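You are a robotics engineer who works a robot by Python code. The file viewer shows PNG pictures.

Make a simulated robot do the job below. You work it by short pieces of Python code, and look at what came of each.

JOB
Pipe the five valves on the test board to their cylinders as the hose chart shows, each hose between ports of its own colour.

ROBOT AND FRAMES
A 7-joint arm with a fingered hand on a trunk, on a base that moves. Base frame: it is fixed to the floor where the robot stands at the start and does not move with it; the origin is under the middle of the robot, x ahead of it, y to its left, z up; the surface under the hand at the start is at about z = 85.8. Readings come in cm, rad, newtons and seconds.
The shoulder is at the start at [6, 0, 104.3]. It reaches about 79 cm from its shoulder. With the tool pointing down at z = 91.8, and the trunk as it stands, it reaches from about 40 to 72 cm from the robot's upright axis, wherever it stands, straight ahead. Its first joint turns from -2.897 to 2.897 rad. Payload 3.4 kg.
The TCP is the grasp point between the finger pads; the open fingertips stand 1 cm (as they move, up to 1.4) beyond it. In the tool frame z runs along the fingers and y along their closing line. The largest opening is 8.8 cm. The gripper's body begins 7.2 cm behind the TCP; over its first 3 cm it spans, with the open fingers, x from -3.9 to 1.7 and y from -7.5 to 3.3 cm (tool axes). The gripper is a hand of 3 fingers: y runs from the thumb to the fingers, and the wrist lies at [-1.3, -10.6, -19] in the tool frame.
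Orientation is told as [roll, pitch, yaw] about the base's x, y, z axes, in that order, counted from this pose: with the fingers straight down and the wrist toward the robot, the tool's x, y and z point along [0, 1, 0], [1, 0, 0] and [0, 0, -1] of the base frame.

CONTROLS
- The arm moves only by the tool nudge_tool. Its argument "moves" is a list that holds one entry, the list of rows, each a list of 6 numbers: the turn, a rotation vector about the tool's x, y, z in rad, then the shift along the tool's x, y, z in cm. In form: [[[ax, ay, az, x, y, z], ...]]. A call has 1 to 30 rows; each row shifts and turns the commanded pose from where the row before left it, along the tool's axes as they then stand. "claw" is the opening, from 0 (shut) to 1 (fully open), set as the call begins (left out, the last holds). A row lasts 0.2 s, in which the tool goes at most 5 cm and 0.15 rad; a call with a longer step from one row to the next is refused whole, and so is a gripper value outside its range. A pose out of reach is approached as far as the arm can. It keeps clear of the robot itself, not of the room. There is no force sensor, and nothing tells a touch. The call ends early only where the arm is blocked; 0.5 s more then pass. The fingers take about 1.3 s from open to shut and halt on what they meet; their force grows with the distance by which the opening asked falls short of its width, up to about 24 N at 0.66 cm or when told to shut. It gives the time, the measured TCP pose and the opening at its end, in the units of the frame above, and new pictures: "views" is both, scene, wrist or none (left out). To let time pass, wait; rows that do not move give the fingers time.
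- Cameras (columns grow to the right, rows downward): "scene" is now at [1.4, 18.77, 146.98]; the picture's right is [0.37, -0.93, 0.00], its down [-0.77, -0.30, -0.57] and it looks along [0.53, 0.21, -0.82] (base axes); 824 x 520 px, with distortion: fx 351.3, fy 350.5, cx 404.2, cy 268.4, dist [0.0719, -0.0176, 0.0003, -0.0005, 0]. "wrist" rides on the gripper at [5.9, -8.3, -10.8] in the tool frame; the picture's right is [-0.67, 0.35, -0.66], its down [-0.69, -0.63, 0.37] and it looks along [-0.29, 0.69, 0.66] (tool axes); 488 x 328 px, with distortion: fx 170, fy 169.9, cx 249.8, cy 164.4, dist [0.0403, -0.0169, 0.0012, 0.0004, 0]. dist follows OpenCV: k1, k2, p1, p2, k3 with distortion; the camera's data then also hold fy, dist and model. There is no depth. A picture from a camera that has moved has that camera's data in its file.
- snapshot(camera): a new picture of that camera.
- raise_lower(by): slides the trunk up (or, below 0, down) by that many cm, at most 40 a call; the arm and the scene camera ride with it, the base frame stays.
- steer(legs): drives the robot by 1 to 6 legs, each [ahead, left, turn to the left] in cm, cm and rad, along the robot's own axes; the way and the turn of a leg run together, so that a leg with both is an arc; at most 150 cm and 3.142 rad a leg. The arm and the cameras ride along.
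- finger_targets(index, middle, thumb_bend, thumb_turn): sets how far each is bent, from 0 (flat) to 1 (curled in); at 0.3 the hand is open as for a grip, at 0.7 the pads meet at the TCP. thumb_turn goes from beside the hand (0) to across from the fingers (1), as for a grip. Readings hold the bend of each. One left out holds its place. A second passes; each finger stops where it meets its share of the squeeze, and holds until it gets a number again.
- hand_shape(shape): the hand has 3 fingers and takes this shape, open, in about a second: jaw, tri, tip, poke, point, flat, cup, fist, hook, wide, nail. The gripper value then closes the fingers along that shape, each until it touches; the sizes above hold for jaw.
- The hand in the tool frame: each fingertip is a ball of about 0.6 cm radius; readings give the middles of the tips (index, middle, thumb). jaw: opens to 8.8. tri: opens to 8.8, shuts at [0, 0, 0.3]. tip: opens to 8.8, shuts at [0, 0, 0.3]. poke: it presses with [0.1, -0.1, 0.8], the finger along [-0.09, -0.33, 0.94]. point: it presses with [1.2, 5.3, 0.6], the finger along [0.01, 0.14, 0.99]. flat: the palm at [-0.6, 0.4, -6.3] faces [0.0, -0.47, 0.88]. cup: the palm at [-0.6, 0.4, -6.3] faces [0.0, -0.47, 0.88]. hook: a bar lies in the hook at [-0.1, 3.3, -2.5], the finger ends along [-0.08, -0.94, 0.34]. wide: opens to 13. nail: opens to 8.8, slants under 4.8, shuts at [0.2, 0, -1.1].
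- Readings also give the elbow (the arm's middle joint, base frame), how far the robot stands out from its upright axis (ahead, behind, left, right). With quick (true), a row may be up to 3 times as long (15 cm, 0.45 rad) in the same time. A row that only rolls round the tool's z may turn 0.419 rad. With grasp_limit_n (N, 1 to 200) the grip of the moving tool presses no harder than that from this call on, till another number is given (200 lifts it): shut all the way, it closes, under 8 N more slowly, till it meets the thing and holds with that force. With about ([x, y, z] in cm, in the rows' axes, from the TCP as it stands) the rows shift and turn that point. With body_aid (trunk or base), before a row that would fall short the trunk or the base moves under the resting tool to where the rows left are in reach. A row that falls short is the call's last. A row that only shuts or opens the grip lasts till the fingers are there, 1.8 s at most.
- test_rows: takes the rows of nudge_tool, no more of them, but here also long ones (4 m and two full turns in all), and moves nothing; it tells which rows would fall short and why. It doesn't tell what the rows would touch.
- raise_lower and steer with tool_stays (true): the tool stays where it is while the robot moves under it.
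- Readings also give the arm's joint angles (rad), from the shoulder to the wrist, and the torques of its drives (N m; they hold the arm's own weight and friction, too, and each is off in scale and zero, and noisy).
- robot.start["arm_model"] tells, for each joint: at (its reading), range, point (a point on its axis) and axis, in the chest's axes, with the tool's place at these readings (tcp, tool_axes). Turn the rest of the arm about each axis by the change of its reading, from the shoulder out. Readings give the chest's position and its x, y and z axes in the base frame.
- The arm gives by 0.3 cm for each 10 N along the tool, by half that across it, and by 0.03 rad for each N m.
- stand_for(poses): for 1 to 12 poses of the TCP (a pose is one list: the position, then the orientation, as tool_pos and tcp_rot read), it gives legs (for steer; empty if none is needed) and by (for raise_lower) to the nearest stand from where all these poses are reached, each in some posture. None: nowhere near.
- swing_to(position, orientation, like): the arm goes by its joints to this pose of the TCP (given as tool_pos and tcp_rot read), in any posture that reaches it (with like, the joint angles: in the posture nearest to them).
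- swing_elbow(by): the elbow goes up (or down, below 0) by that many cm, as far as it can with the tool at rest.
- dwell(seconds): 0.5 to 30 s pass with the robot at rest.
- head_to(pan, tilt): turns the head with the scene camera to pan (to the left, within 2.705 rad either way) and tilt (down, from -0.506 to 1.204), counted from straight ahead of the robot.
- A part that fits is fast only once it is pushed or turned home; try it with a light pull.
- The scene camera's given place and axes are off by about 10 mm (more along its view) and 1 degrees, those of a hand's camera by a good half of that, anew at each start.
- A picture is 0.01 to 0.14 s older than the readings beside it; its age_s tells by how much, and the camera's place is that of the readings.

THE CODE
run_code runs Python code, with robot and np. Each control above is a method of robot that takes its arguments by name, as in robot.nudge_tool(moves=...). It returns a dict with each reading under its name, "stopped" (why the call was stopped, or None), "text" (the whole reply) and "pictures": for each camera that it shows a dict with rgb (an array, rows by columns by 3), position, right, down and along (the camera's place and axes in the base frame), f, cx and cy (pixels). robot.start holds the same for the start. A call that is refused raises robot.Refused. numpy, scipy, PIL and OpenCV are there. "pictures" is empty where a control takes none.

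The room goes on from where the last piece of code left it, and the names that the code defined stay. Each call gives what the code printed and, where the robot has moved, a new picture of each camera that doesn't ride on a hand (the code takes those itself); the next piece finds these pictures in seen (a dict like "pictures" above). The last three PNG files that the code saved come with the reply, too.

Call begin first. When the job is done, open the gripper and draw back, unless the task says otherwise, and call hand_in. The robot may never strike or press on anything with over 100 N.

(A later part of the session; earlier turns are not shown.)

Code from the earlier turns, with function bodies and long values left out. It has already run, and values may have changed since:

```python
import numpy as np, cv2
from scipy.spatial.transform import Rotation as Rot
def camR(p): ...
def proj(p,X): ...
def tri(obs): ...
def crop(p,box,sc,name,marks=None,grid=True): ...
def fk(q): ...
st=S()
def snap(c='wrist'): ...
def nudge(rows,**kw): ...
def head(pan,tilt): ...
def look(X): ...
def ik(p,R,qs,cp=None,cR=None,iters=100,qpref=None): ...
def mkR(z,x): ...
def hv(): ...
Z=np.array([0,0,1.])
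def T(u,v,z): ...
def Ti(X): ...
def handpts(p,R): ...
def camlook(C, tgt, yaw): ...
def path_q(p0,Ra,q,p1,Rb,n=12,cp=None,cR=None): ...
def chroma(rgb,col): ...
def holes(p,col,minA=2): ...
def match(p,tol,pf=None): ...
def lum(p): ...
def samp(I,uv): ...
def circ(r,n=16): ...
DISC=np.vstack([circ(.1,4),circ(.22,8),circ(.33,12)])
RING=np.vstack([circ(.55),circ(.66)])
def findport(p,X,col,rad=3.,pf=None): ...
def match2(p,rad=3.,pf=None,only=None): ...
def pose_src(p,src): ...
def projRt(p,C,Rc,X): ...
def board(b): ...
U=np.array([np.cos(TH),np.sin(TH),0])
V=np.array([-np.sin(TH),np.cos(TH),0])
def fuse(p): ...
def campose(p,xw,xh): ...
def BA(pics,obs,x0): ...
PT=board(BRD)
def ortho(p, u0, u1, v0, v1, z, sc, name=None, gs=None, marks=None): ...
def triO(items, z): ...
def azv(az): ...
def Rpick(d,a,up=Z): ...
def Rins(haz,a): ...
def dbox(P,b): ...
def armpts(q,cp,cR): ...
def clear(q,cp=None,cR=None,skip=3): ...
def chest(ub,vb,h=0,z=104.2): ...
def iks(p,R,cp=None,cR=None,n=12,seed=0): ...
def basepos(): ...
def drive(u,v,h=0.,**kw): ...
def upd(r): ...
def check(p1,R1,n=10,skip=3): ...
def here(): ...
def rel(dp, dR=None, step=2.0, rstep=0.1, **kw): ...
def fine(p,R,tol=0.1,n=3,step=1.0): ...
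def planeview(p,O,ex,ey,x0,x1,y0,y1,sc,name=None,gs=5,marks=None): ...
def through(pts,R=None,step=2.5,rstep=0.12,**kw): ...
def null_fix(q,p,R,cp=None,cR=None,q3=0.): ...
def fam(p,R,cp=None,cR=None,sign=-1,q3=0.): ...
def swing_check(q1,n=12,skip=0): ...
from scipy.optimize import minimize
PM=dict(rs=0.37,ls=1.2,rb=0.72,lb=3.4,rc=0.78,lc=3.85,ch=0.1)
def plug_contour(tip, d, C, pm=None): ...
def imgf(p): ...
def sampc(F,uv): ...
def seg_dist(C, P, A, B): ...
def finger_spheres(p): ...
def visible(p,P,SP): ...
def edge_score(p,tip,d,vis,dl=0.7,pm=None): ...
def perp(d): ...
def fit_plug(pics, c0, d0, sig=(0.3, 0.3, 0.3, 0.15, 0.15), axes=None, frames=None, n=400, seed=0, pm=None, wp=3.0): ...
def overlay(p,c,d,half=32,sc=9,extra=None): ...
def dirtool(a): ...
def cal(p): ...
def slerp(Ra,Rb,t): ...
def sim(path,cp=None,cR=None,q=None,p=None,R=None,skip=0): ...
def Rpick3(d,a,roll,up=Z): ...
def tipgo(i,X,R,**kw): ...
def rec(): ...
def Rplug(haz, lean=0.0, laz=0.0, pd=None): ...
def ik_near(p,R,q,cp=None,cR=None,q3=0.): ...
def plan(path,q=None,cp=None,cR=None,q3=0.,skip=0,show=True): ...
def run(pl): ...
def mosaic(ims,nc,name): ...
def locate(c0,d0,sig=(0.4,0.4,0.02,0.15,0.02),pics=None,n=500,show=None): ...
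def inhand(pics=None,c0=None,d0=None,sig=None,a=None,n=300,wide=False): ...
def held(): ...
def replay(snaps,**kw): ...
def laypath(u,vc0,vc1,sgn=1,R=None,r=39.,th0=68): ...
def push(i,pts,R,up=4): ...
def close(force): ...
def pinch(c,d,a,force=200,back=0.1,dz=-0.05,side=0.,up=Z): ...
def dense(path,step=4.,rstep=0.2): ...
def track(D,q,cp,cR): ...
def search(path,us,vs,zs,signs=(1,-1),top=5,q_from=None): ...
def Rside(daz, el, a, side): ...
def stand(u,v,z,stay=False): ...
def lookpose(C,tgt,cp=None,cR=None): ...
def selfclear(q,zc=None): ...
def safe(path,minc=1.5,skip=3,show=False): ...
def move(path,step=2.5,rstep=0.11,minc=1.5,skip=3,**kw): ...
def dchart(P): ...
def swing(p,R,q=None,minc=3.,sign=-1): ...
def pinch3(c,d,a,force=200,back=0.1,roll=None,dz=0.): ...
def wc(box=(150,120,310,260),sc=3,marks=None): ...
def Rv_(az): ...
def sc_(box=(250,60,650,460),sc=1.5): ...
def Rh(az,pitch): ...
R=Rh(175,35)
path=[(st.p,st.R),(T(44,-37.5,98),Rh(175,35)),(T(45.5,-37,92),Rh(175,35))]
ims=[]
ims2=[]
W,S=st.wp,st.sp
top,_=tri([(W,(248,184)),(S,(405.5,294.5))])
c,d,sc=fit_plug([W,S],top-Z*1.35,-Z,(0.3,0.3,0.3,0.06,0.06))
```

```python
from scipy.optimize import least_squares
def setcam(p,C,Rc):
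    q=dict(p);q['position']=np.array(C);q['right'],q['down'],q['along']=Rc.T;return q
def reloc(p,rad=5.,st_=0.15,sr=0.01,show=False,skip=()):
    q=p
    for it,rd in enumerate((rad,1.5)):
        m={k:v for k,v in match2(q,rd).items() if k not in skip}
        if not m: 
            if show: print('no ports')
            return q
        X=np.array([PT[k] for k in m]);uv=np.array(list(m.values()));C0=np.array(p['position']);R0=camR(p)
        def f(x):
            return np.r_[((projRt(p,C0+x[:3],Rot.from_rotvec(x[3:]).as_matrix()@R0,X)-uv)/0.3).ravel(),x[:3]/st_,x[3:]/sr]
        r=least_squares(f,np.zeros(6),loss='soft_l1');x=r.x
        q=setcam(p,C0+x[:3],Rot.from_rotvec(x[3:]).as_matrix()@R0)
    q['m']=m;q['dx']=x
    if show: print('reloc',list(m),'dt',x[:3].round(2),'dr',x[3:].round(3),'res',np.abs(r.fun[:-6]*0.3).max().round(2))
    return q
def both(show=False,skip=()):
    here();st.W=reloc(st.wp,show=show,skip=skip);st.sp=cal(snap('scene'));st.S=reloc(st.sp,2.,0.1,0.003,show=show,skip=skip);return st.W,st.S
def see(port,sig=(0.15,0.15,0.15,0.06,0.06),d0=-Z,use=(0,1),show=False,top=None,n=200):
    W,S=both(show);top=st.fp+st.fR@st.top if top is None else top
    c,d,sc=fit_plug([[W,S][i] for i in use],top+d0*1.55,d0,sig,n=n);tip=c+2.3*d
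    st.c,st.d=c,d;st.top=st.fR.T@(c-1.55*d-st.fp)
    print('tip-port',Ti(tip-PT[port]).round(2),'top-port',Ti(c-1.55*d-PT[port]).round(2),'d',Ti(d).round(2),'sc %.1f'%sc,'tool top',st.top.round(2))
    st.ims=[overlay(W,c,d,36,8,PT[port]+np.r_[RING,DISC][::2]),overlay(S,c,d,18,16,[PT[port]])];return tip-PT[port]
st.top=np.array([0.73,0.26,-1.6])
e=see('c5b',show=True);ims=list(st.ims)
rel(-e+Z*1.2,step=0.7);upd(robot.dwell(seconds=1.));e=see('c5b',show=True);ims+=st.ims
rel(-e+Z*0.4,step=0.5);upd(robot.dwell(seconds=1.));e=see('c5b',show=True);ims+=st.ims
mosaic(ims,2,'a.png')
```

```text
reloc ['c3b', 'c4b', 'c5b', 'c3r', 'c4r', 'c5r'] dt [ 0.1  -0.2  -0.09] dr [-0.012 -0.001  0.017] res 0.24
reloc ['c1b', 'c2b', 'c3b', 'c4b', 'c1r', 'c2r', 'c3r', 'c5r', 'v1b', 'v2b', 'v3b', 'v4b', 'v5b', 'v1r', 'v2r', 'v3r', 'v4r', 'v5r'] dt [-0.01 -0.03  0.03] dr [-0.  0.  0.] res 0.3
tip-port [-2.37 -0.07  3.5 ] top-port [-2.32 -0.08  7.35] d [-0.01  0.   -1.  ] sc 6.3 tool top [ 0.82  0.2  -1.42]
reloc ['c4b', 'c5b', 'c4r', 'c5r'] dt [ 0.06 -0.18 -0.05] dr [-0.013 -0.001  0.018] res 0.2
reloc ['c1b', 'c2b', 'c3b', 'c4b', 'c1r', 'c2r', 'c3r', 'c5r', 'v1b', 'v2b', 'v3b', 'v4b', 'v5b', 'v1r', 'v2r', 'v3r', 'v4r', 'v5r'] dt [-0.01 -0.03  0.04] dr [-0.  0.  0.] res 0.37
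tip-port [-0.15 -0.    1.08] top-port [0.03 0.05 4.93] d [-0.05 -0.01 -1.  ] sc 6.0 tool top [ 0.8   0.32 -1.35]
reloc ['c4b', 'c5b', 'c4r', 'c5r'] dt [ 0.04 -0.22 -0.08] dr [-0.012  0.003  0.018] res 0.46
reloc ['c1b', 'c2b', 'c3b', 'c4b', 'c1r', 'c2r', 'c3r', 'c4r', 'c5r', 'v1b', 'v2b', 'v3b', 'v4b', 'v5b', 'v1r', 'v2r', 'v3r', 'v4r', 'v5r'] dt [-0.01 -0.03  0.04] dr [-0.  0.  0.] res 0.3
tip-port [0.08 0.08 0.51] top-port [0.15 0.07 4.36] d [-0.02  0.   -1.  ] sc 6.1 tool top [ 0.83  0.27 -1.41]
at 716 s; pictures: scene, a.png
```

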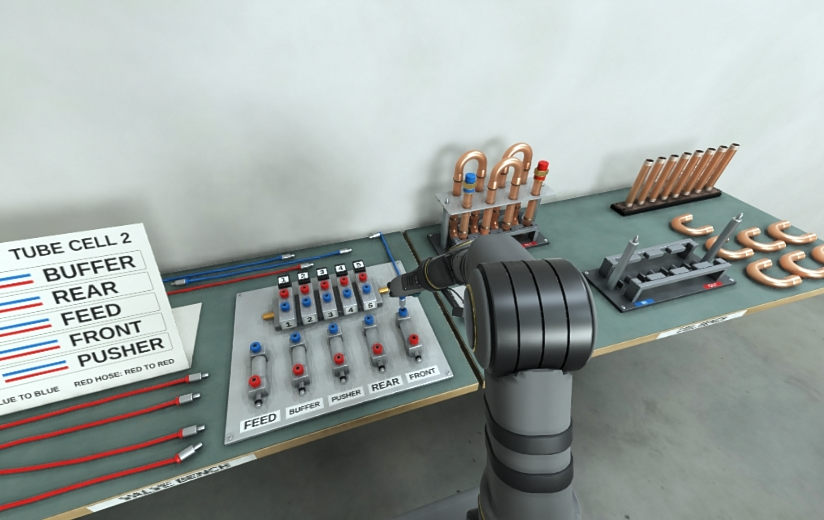

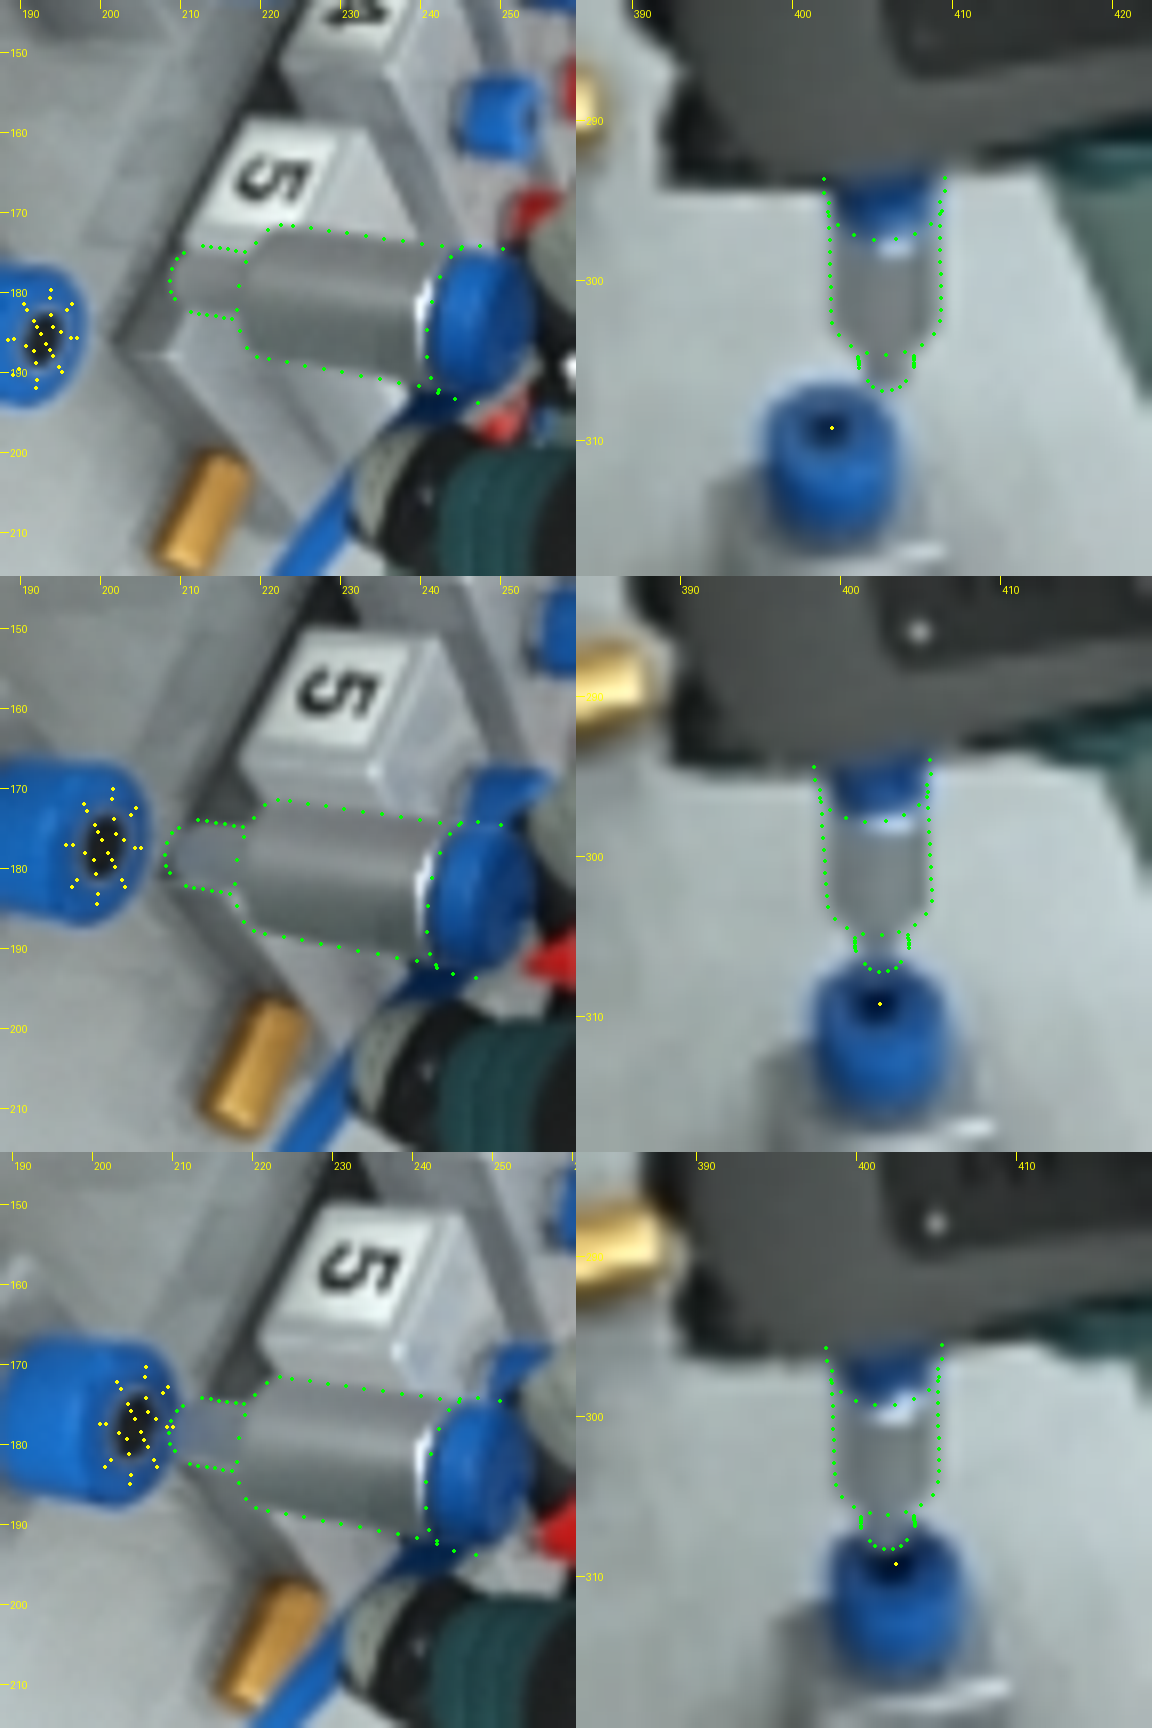

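```python
ims=[]
rel(T(-0.1,-0.07,-0.3),step=0.3);e=see('c5b');ims+=st.ims
for i in range(3):
    rel(-Z*0.35,step=0.2);e=see('c5b');ims+=st.ims;print(Ti(st.fp).round(2))
mosaic(ims,4,'a.png')
```

```text
tip-port [-0.13 -0.11  0.26] top-port [ 0.07 -0.03  4.1 ] d [-0.05 -0.02 -1.  ] sc 6.1 tool top [ 0.82  0.3  -1.54]
tip-port [ 0.04 -0.04 -0.13] top-port [ 0.13 -0.02  3.72] d [-0.03 -0.01 -1.  ] sc 6.2 tool top [ 0.72  0.31 -1.43]
[ 45.45 -37.67  93.29]
tip-port [ 0.1  -0.03 -0.21] top-port [ 0.16 -0.    3.63] d [-0.02 -0.01 -1.  ] sc 6.1 tool top [ 0.57  0.28 -1.51]
[ 45.41 -37.6   93.05]
tip-port [ 0.35 -0.09 -0.3 ] top-port [ 0.11 -0.07  3.54] d [ 0.06 -0.01 -1.  ] sc 5.7 tool top [ 0.52  0.32 -1.83]
[ 45.49 -37.74  92.67]
at 721 s; pictures: scene, a.png
```

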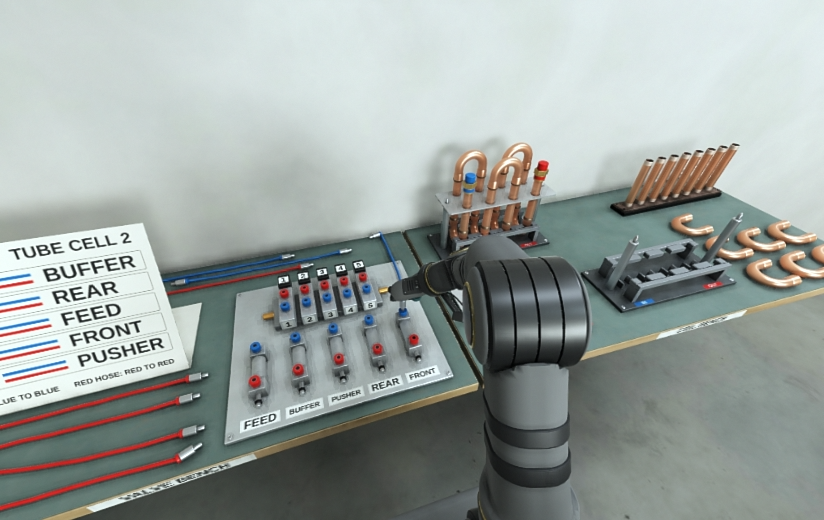

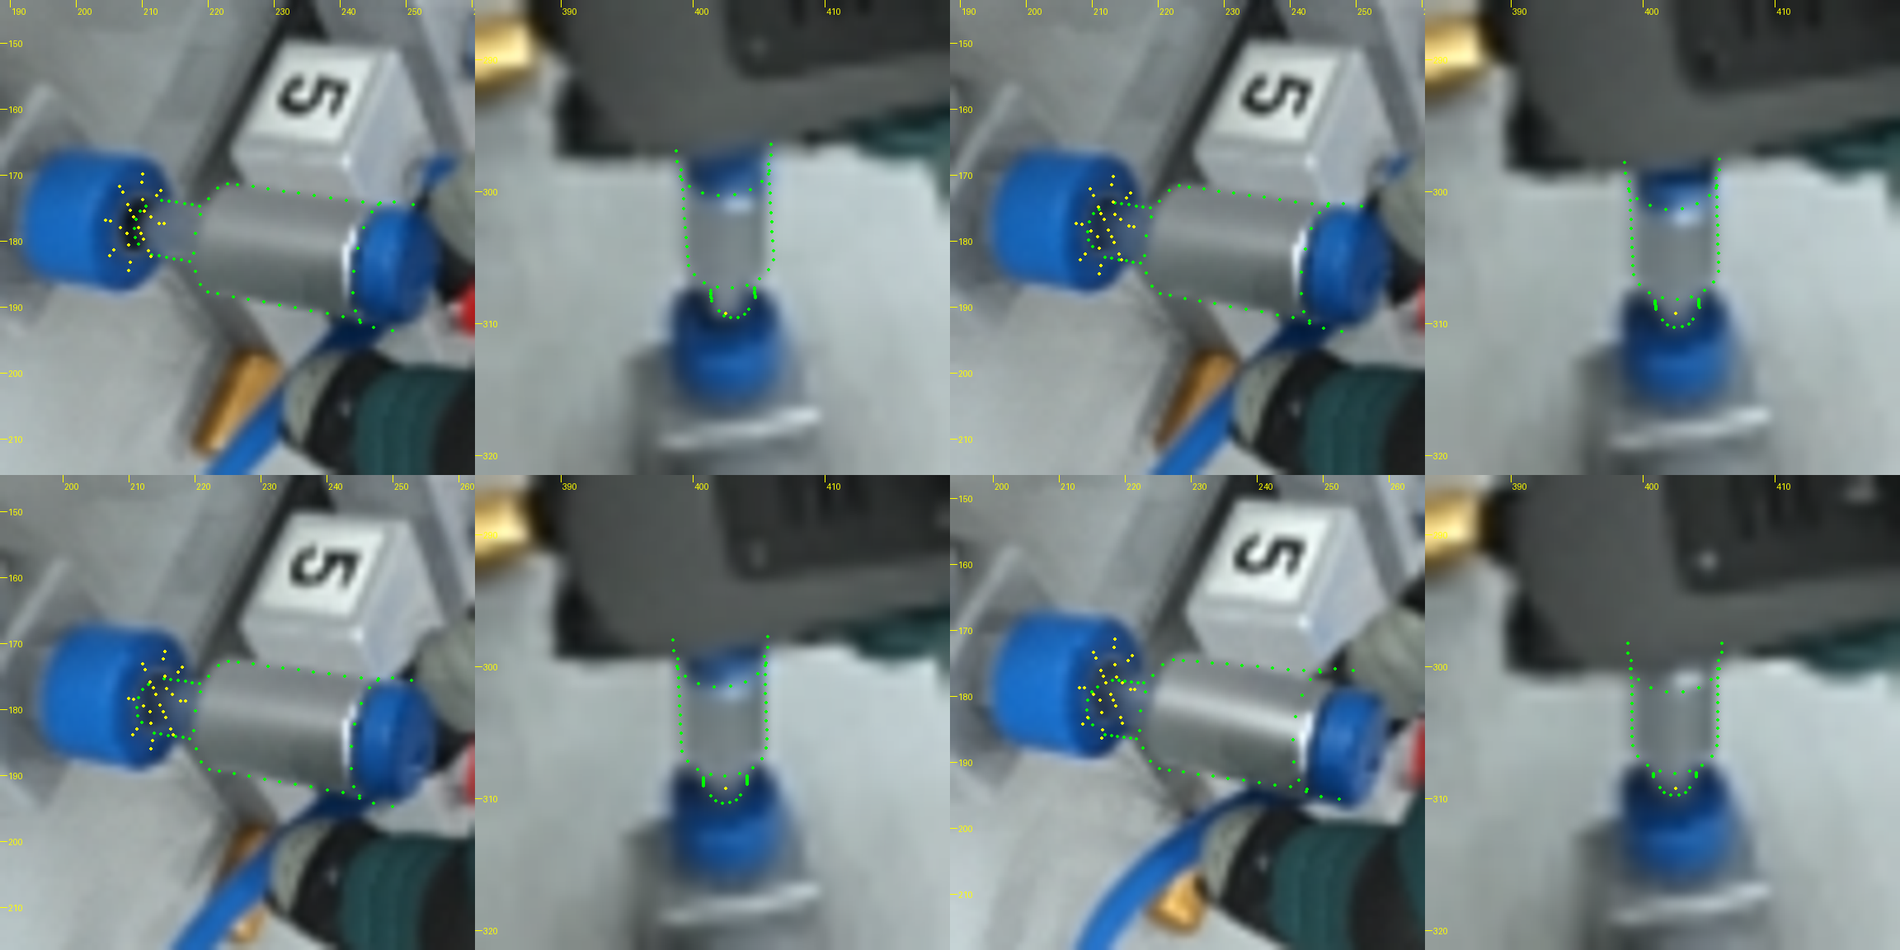

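```python
def wz(X=None,half=36,sc=8):
    here();p=st.wp;m=(228,182) if X is None else proj(p,X);return crop(p,(m[0]-half,m[1]-half,m[0]+half,m[1]+half),sc,None)
ims=[wz()]
for dp in (T(0,0.4,0),T(0,-0.8,0),T(0,0.4,0),T(-0.4,0,0)):
    rel(dp,step=0.2);e=see('c5b',sig=(0.2,0.2,0.2,0.12,0.12));ims.append(wz());print(Ti(st.fp).round(2))
mosaic(ims,3,'a.png')
```

```text
tip-port [ 0.13  0.01 -0.25] top-port [0.39 0.2  3.58] d [-0.07 -0.05 -1.  ] sc 5.5 tool top [ 0.25  0.25 -1.76]
[ 45.53 -37.34  92.62]
tip-port [ 0.37 -0.38 -0.39] top-port [ 0.16 -0.29  3.45] d [ 0.05 -0.02 -1.  ] sc 5.4 tool top [ 0.49  0.39 -1.76]
[ 45.46 -38.02  92.62]
tip-port [ 0.1   0.01 -0.22] top-port [ 0.39 -0.19  3.61] d [-0.08  0.05 -1.  ] sc 5.8 tool top [ 0.3   0.28 -1.73]
[ 45.54 -37.77  92.7 ]
tip-port [-0.16 -0.34 -0.37] top-port [0.23 0.02 3.44] d [-0.1  -0.09 -0.99] sc 5.5 tool top [ 0.21  0.5  -1.51]
[ 45.14 -37.73  92.66]
at 725 s; pictures: scene, a.png
```

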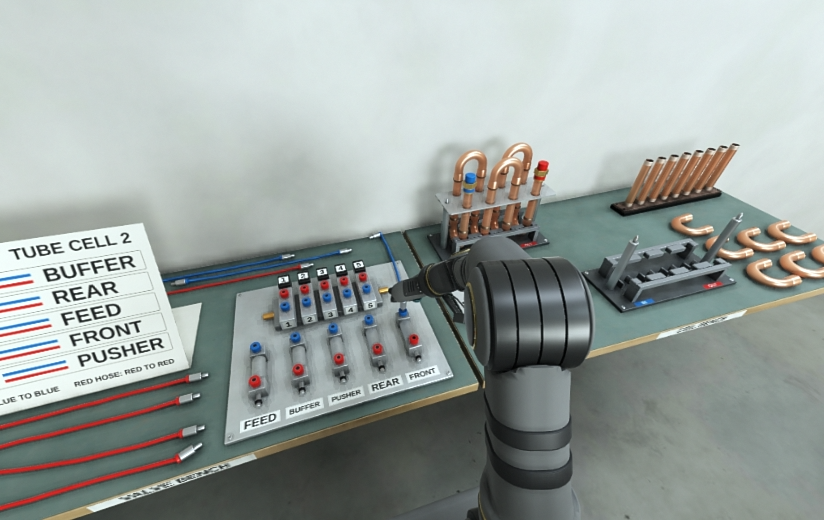

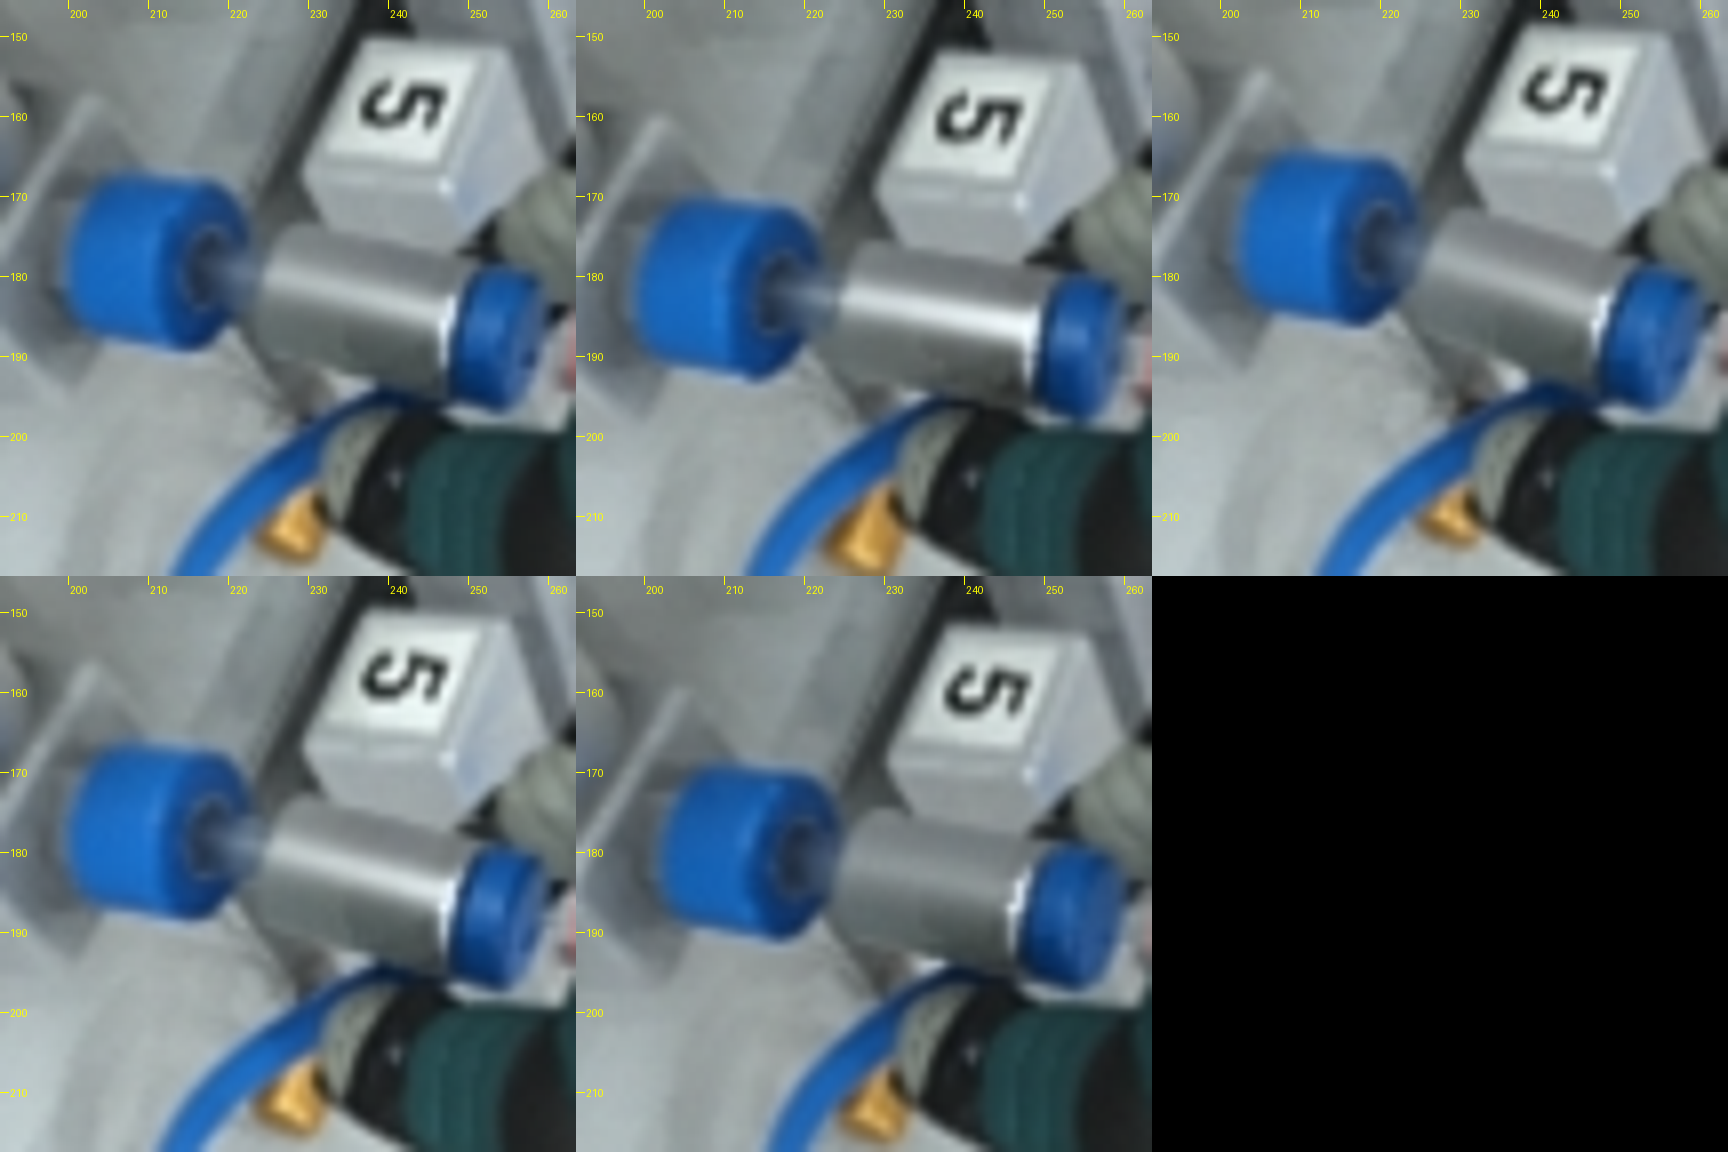

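```python
print(PM)
def plug_contour(tip,d,C,pm=None):
    m=pm or PM;v=C-(tip-d*2.0);va=v@d;vp=v-va*d;D=np.linalg.norm(vp);e1=vp/D;e2=np.cross(d,e1);P=[];N=[];K=[]
    def line(s0,s1,r,n,k):
        for sg in (1,-1):
            nn=e1*r/D+sg*e2*np.sqrt(max(0,1-(r/D)**2));s_=np.linspace(s0,s1,n)[:,None]
            P.append(tip-d*s_+r*nn);N.append(np.tile(nn,(n,1)));K.extend([k]*n)
    def arc(s_,r,a0,a1,n,k,sg=1):
        a=np.radians(np.linspace(a0,a1,n))[:,None];rr=np.cos(a)*e1+np.sin(a)*e2
        P.append(tip-d*s_+r*rr);N.append(np.cross(-np.sin(a)*e1+np.cos(a)*e2,C-P[-1]));K.extend([k]*n)
    hid=max(0,-va/D)*(m['rb']-m['rs'])*1.9
    line(0.2,max(0.3,m['ls']-0.1-hid),m['rs'],6,0);line(m['ls']+0.1,m['lb']-0.15,m['rb'],10,1);line(m['lb']+0.15,m['lc']-0.1,m['rc'],2,2)
    if va<0:
        arc(0.03,m['rs']-m['ch'],-70,70,6,3);arc(m['ls'],m['rb'],-80,80,9,4);arc(m['lb'],m['rc'],-70,70,8,5);arc(m['lc'],m['rc']-0.04,110,250,8,2)
    else:
        arc(0.03,m['rs']-m['ch'],110,250,6,3);arc(m['ls'],m['rb'],-80,80,9,4);arc(m['lb'],m['rb'],-70,70,8,5);arc(m['lc'],m['rc']-0.04,-70,70,8,2)
    return np.vstack(P),np.vstack(N),np.array(K)
def fit_in(pics,port,h0=0.3,sh=0.4,sd=0.12,pm=None,n=150):
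    P0_=PT[port];rng=np.random.default_rng(0);SP=[finger_spheres(p) for p in pics]
    def pose(x):
        d=-Z+x[1]*sd*U+x[2]*sd*V;d/=np.linalg.norm(d);h=h0+x[0]*sh;return P0_+d*h,d,h
    x=np.zeros(3)
    for dl,nn,sp in [(1.2,n,1.),(0.7,0,0)]:
        tip,d,h=pose(x);vis=[]
        for p,sp_ in zip(pics,SP):
            P,N,K=plug_contour(tip,d,p['position'],pm);vis.append(visible(p,P,sp_)&(K!=3)&(K!=0))
        f=lambda x:-sum(edge_score(p,*pose(x)[:2],v,dl,pm) for p,v in zip(pics,vis))+0.5*(x@x)
        c=np.vstack([x,x+rng.normal(size=(nn,3))*sp]);c=c[np.argsort([f(k) for k in c])[:3]]
        r=min([minimize(f,k,method='Nelder-Mead',options=dict(initial_simplex=np.vstack([k,k+0.2*np.eye(3)]),xatol=0.02,fatol=0.05,maxfev=150)) for k in c],key=lambda r:r.fun);x=r.x
    return (*pose(x),-r.fun)
W2,S2=both(True,skip=('c5b',))
for rc in (0.62,0.68,0.72,0.77):
    for lc in (3.8,3.9,4.0):
        pm=dict(PM,rc=rc,lc=lc);tip,d,h,sc=fit_in([W2],'c5b',pm=pm);c,d2,sc2=fit_plug([W],T(41.68,-37.0,96.3),-Z,(0.3,0.3,0.3,0.02,0.02),pm=pm,n=100)
        print(rc,lc,round(h,2),Ti(d).round(2),round(sc),'|',Ti(c).round(2),round(sc2,2))
```

```text
{'rs': 0.37, 'ls': 1.2, 'rb': 0.72, 'lb': 3.4, 'rc': 0.78, 'lc': 3.85, 'ch': 0.1}
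reloc ['c4b', 'c4r', 'c5r'] dt [ 0.02 -0.17 -0.02] dr [-0.01  -0.001  0.017] res 0.1
reloc ['c1b', 'c2b', 'c3b', 'c4b', 'c1r', 'c2r', 'c3r', 'c4r', 'c5r', 'v1b', 'v2b', 'v3b', 'v4b', 'v5b', 'v1r', 'v2r', 'v3r', 'v4r', 'v5r'] dt [-0.01 -0.03  0.04] dr [-0.001  0.    -0.   ] res 0.29
0.62 3.8 0.09 [ 0.09  0.11 -0.99] 217 | [ 41.91 -36.89  96.14] 5.23
0.62 3.9 0.15 [ 0.07  0.1  -0.99] 212 | [ 41.82 -36.94  96.2 ] 5.26
0.62 4.0 0.36 [-0.02  0.06 -1.  ] 212 | [ 41.91 -36.89  96.14] 5.36
0.68 3.8 0.12 [ 0.07  0.1  -0.99] 221 | [ 41.78 -36.96  96.26] 5.25
0.68 3.9 0.15 [ 0.06  0.09 -0.99] 215 | [ 41.76 -36.96  96.27] 5.34
0.68 4.0 0.39 [-0.04  0.05 -1.  ] 212 | [ 41.85 -36.91  96.21] 5.4
0.72 3.8 0.15 [ 0.05  0.08 -1.  ] 220 | [ 41.73 -36.99  96.31] 5.29
0.72 3.9 0.19 [ 0.03  0.08 -1.  ] 212 | [ 41.8  -36.94  96.25] 5.37
0.72 4.0 0.14 [ 0.06  0.09 -0.99] 210 | [ 41.88 -36.9   96.2 ] 5.4
0.77 3.8 0.2 [ 0.02  0.06 -1.  ] 216 | [ 41.74 -36.99  96.3 ] 5.33
0.77 3.9 0.24 [ 0.    0.06 -1.  ] 209 | [ 41.81 -36.95  96.25] 5.37
0.77 4.0 0.18 [ 0.03  0.07 -1.  ] 206 | [ 41.77 -36.97  96.28] 5.37
at 725 s; pictures: none, as the robot has not moved
```

```python
PM.update(rc=0.70,lc=3.87)
def seein(port,h0=None,use=(0,1),**k):
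    W,S=both(skip=(port,));h0=getattr(st,'h',0.3) if h0 is None else h0
    tip,d,h,sc=fit_in([[W,S][i] for i in use],port,h0,**k);st.h=h;st.d=d;top=tip-d*3.87;c=tip-2.3*d
    t=np.array(st.r['fingertips'])
    print('depth %.2f'%h,'top off',Ti(top-PT[port])[:2].round(2),'tool top',(st.fR.T@(top-st.fp)).round(2),'tcp',Ti(st.fp).round(2),'gap %.2f'%(t[0][1]-t[2][1]))
    m=proj(W,c);st.ims=[crop(W,(m[0]-34,m[1]-30,m[0]+38,m[1]+30),6.5,None,proj(W,[top,PT[port]]))]
    return (top-PT[port])*[1,1,0]
ims=[]
nudge([[0]*6],claw=0.0,grasp_limit_n=20);e=seein('c5b',0.2);ims+=st.ims
rel(-e*0.8,step=0.2);e=seein('c5b');ims+=st.ims
for i in range(4):
    rel(-e*0.7-Z*0.3,step=0.2);e=seein('c5b');ims+=st.ims
mosaic(ims,3,'a.png')
```

```text
depth 0.26 top off [-0.   -0.16] tool top [ 0.24  0.28 -1.74] tcp [ 45.11 -37.73  92.65] gap 1.41
depth 0.34 top off [-0.04 -0.09] tool top [ 0.22  0.13 -1.71] tcp [ 45.07 -37.51  92.58] gap 1.49
depth 0.42 top off [ 0.01 -0.27] tool top [ 0.2  -0.07 -1.79] tcp [ 45.21 -37.5   92.42] gap 1.57
depth 0.10 top off [-0.75  0.35] tool top [ 0.64  0.17 -2.57] tcp [ 45.17 -37.3   92.27] gap 1.46
depth 1.39 top off [-1.08  0.41] tool top [ 1.83  0.3  -1.95] tcp [ 45.41 -37.51  91.97] gap 1.46
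depth 2.15 top off [-0.84  0.25] tool top [ 2.56  0.17 -2.14] tcp [ 46.37 -37.71  91.52] gap 1.46
at 732 s; pictures: scene, a.png
```

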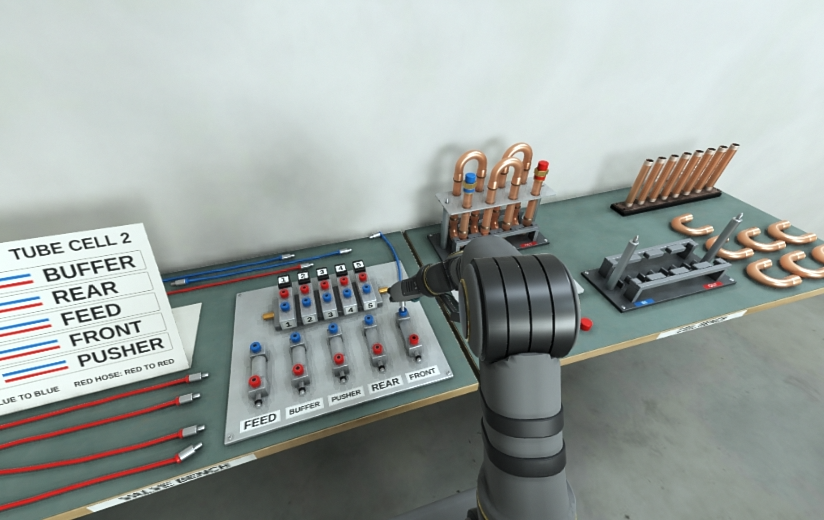

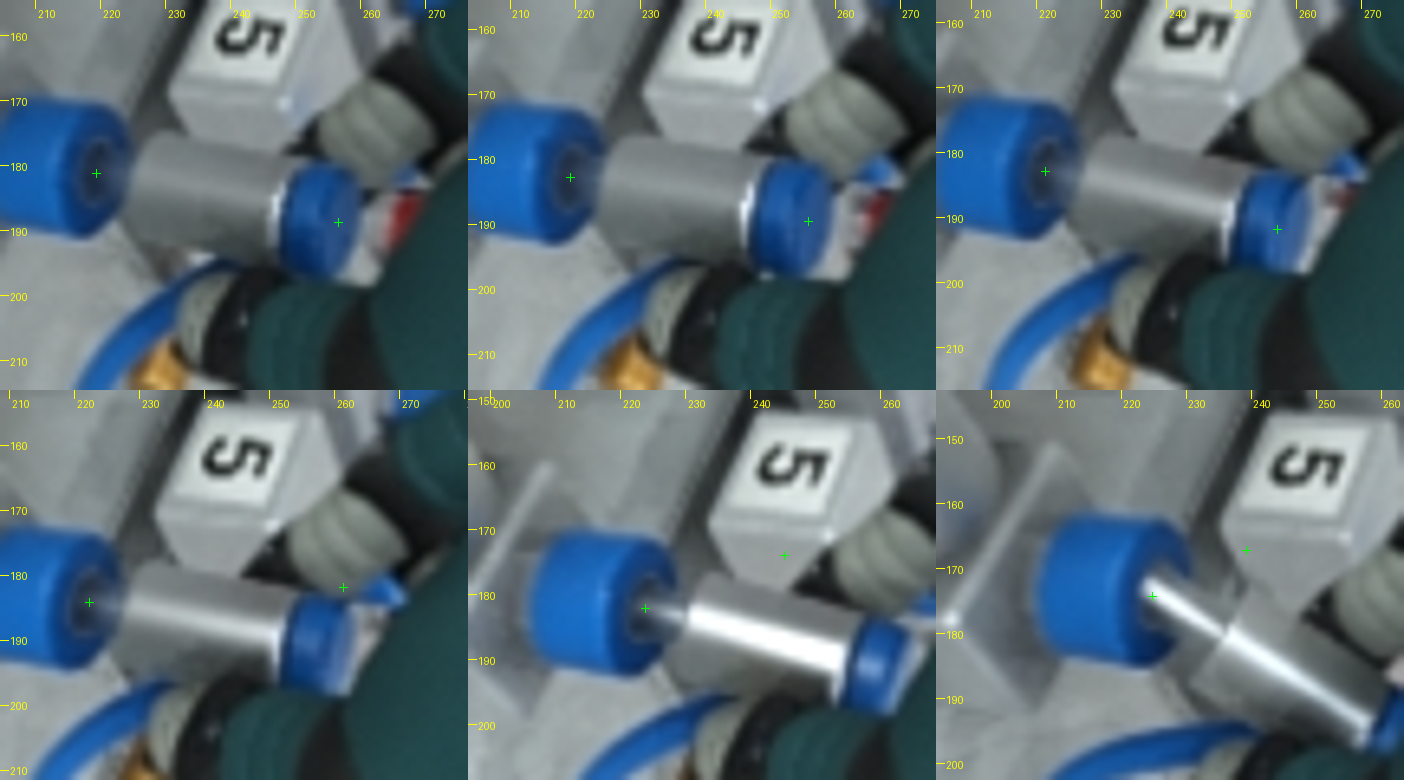

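```python
rel(Z*3.0,step=0.5);upd(robot.dwell(seconds=1.))
print(st.r['fingertips'])
mosaic([wc((150,130,330,310),4),sc_((350,250,450,350),7)],2,'a.png')
```

```text
[[0.08, 0.92, 0.3], [-0.72, -0.26, -4.53], [-0.03, -0.71, 0.19]]
at 734 s; pictures: scene, a.png
```

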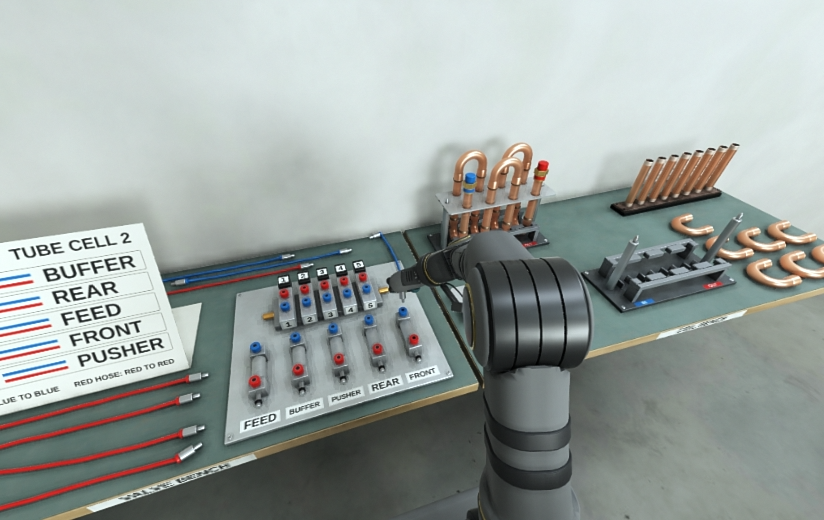

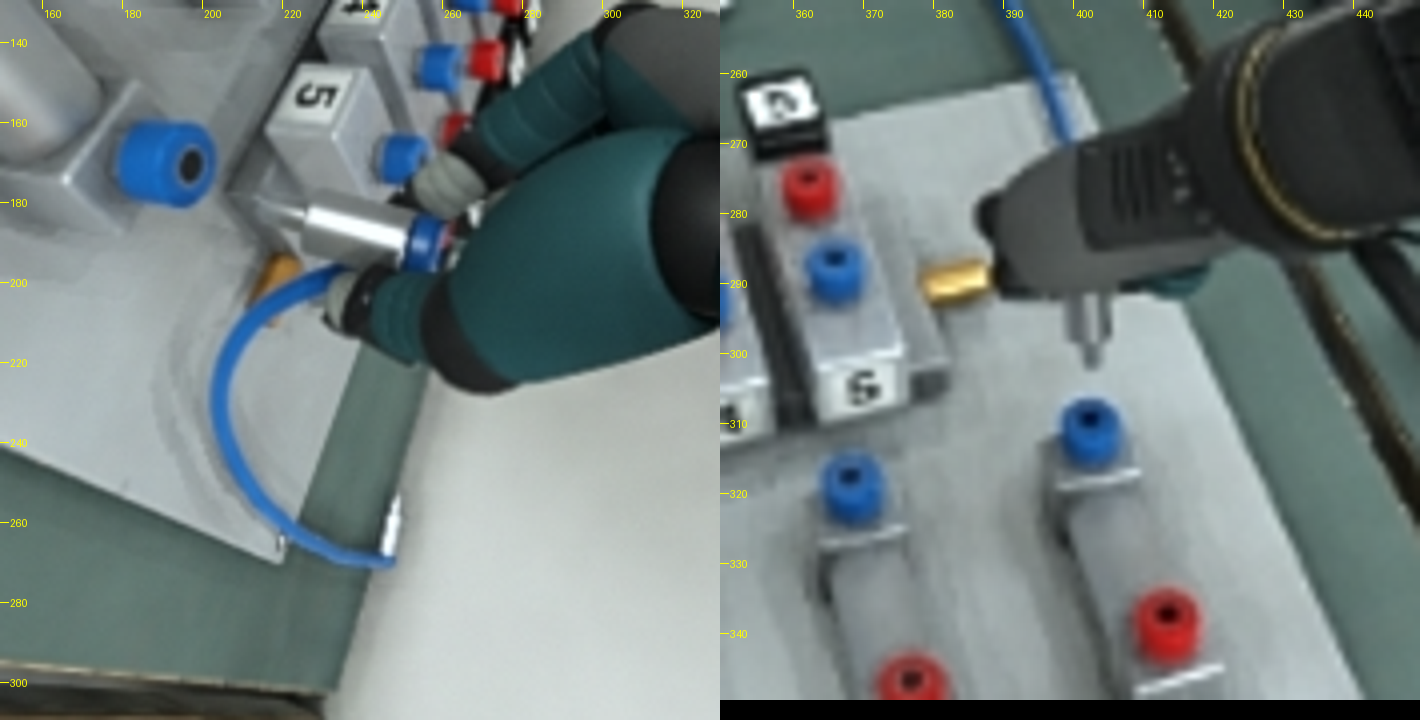

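```python
ims=[]
for F in (8,4,2):
    nudge([[0]*6]*4,claw=0.0,grasp_limit_n=F);upd(robot.dwell(seconds=1.));ims.append(wc((170,140,300,280),4.5));print(st.r['fingertips'])
mosaic(ims,3,'a.png')
```

```text
[[0.14, 0.75, 0.46], [-0.67, -0.24, -4.57], [0.03, -0.67, 0.24]]
[[0.11, 1.05, 0.45], [-0.72, -0.23, -4.44], [0.04, -0.65, 0.34]]
[[0.11, 0.96, 0.4], [-0.66, -0.29, -4.37], [0.04, -0.62, 0.24]]
at 741 s; pictures: scene, a.png
```

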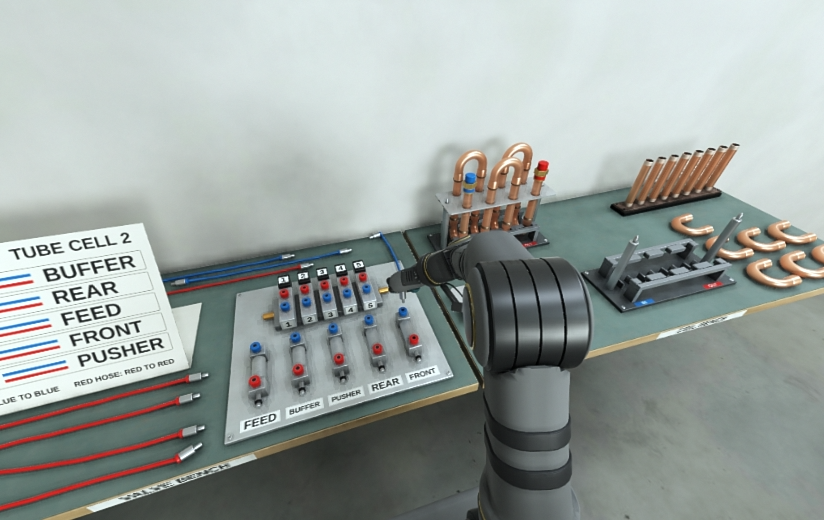

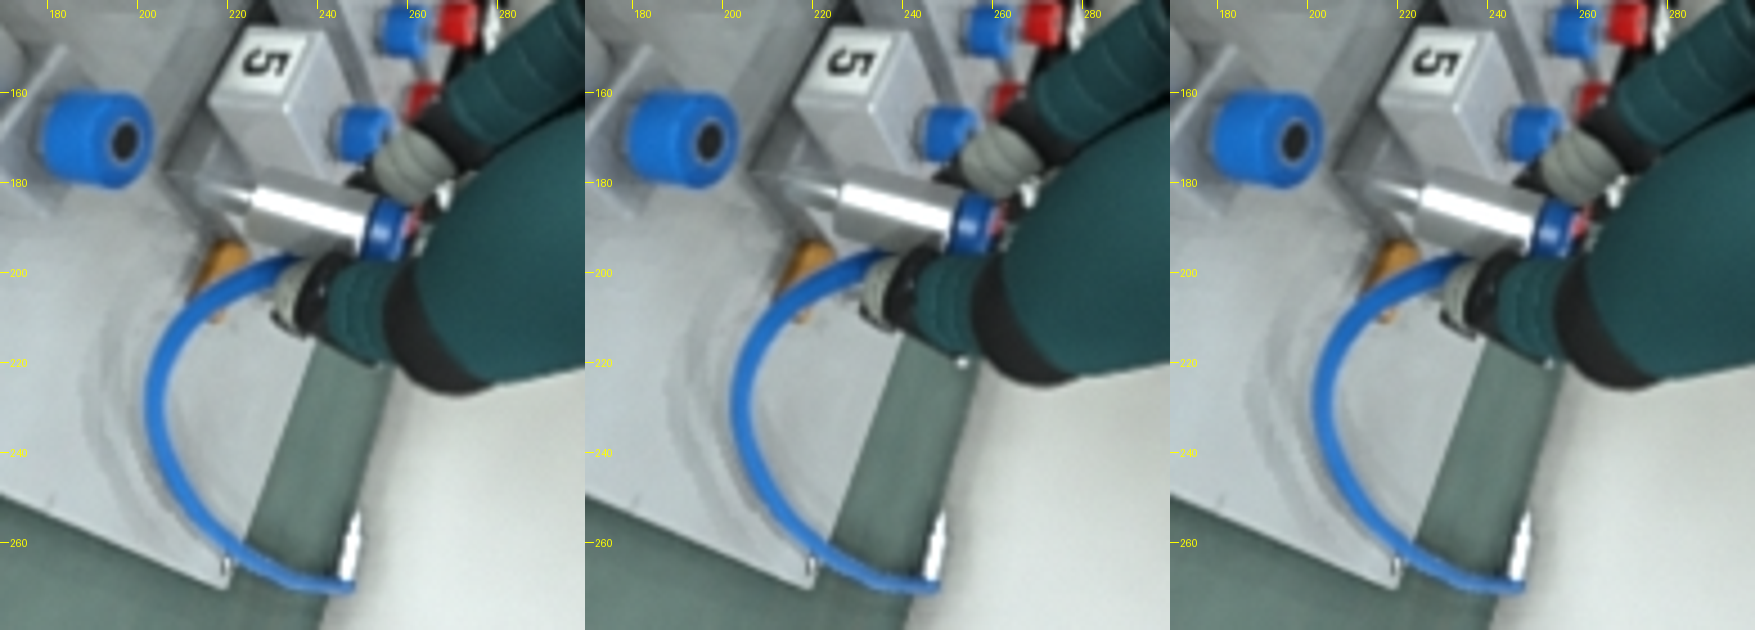

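```python
nudge([[0]*6],claw=0.0,grasp_limit_n=10)
path=[(T(45.8,-37.8,95.5),Rh(155,52)),(T(45.8,-37.8,92.3),Rh(155,52))]
sim(path,skip=3)
move(path[:1],step=0.6,rstep=0.05);upd(robot.dwell(seconds=1.))
print(st.q)
st.top=np.array([0.1,0.2,-1.8]);e=see('c5b',sig=(0.3,0.3,0.3,0.05,0.05),show=True)
mosaic(st.ims+[wc((150,110,330,290),3.2),sc_((350,250,450,350),5.7)],2,'a.png')
```

```text
[ 45.8 -37.8  95.5] [-1.07  0.94 -1.49  2.21  2.23  1.18 -2.97] 3.22 (5.4, 'cyl', 9)
[ 45.8 -37.8  92.3] [-1.03  1.1  -1.44  2.22  2.38  1.27 -2.97] 0.01 (2.4, 'cyl', 9)
UNREACHABLE at [ 46.1 -37.7  94.9] [ 0.11  0.26 -0.13  2.07  1.57  0.6  -2.97] 1.22
Traceback (most recent call last):
  File "code115", line 4, in <module>
    move(path[:1],step=0.6,rstep=0.05);upd(robot.dwell(seconds=1.))
    ~~~~^^^^^^^^^^^^^^^^^^^^^^^^^^^^^^
  File "code86", line 18, in move
    if not safe(path,minc,skip): raise RuntimeError('path refused')
                                 ^^^^^^^^^^^^^^^^^^^^^^^^^^^^^^^^^^
RuntimeError: path refused
at 742 s; pictures: scene
```

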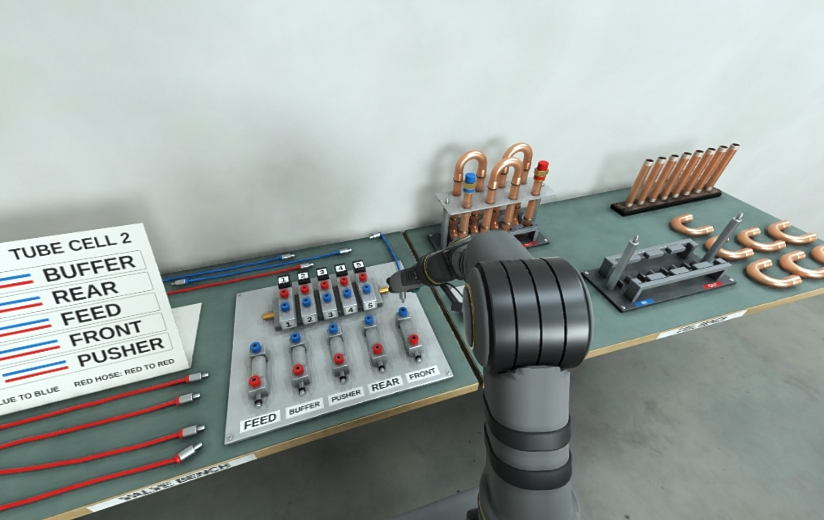

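```python
path=[(st.p,st.R),(T(45.8,-37.8,95.5),Rh(160,50)),(T(45.8,-37.8,92.3),Rh(160,50))]
o=search(path,[-24,-19,-14],[-35,-28],[104,96,88],signs=(1,))
```

```text
3.99 (-14, -35, 88, 1) 0.49 0.59 3.4 0.01 [ 0.24  0.35 -0.01  1.35  0.81  1.   -2.07] [ 0.27  0.17  0.06  1.76  1.12  0.59 -2.52]
3.98 (-14, -28, 88, 1) 0.41 0.75 3.4 0.02 [ 0.39  0.45 -0.    1.21  0.83  1.13 -2.15] [ 0.44  0.25  0.06  1.66  1.12  0.75 -2.59]
3.97 (-19, -35, 88, 1) 0.62 0.59 3.4 0.03 [ 0.22  0.58 -0.01  1.02  0.75  1.06 -1.96] [ 0.27  0.36  0.1   1.51  1.    0.59 -2.39]
3.96 (-19, -28, 88, 1) 0.48 0.73 3.4 0.04 [ 0.35  0.7  -0.01  0.83  0.78  1.2  -2.01] [ 0.41  0.43  0.09  1.41  1.01  0.73 -2.46]
3.89 (-24, -35, 96, 1) 0.46 0.48 3.4 0.11 [ 0.19  0.85 -0.01  0.82  0.79  0.98 -2.01] [ 0.3   0.64  0.19  1.36  1.07  0.48 -2.54]
at 742 s; pictures: none, as the robot has not moved
```

```python
stand(-14,-35,90,stay=True);print(st.q,Ti(st.p))
look(T(44,-37,92))
move(path[1:2],step=0.6,rstep=0.05);upd(robot.dwell(seconds=1.))
print(st.q)
st.top=np.array([0.1,0.2,-1.8]);e=see('c5b',sig=(0.3,0.3,0.3,0.05,0.05),show=True)
mosaic(st.ims+[wc((150,110,330,290),3.2),sc_((350,220,450,320),5.7)],2,'a.png')
```

```text
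base [-14.225 -35.029   0.005]
[ 0.04   0.389 -0.279  1.379  0.935  1.035 -2.194] [ 46.43  -37.619  94.47 ]
[ 0.026  0.183 -0.223  1.712  1.126  0.684 -2.52 ]
reloc ['c4b', 'c5b', 'c5r'] dt [-0.02 -0.09  0.08] dr [-0.019  0.003  0.013] res 0.44
reloc ['c1b', 'c2b', 'c3b', 'c4b', 'c1r', 'c2r', 'c3r', 'c4r', 'c5r', 'v1b', 'v2b', 'v3b', 'v4b', 'v5b', 'v1r', 'v3r', 'v4r'] dt [-0.07 -0.02  0.03] dr [-0. -0. -0.] res 0.31
tip-port [ 0.82 -0.43  2.28] top-port [ 0.87 -0.3   6.13] d [-0.01 -0.03 -1.  ] sc 5.6 tool top [-0.14  0.23 -1.51]
at 750 s; pictures: scene, a.png
```

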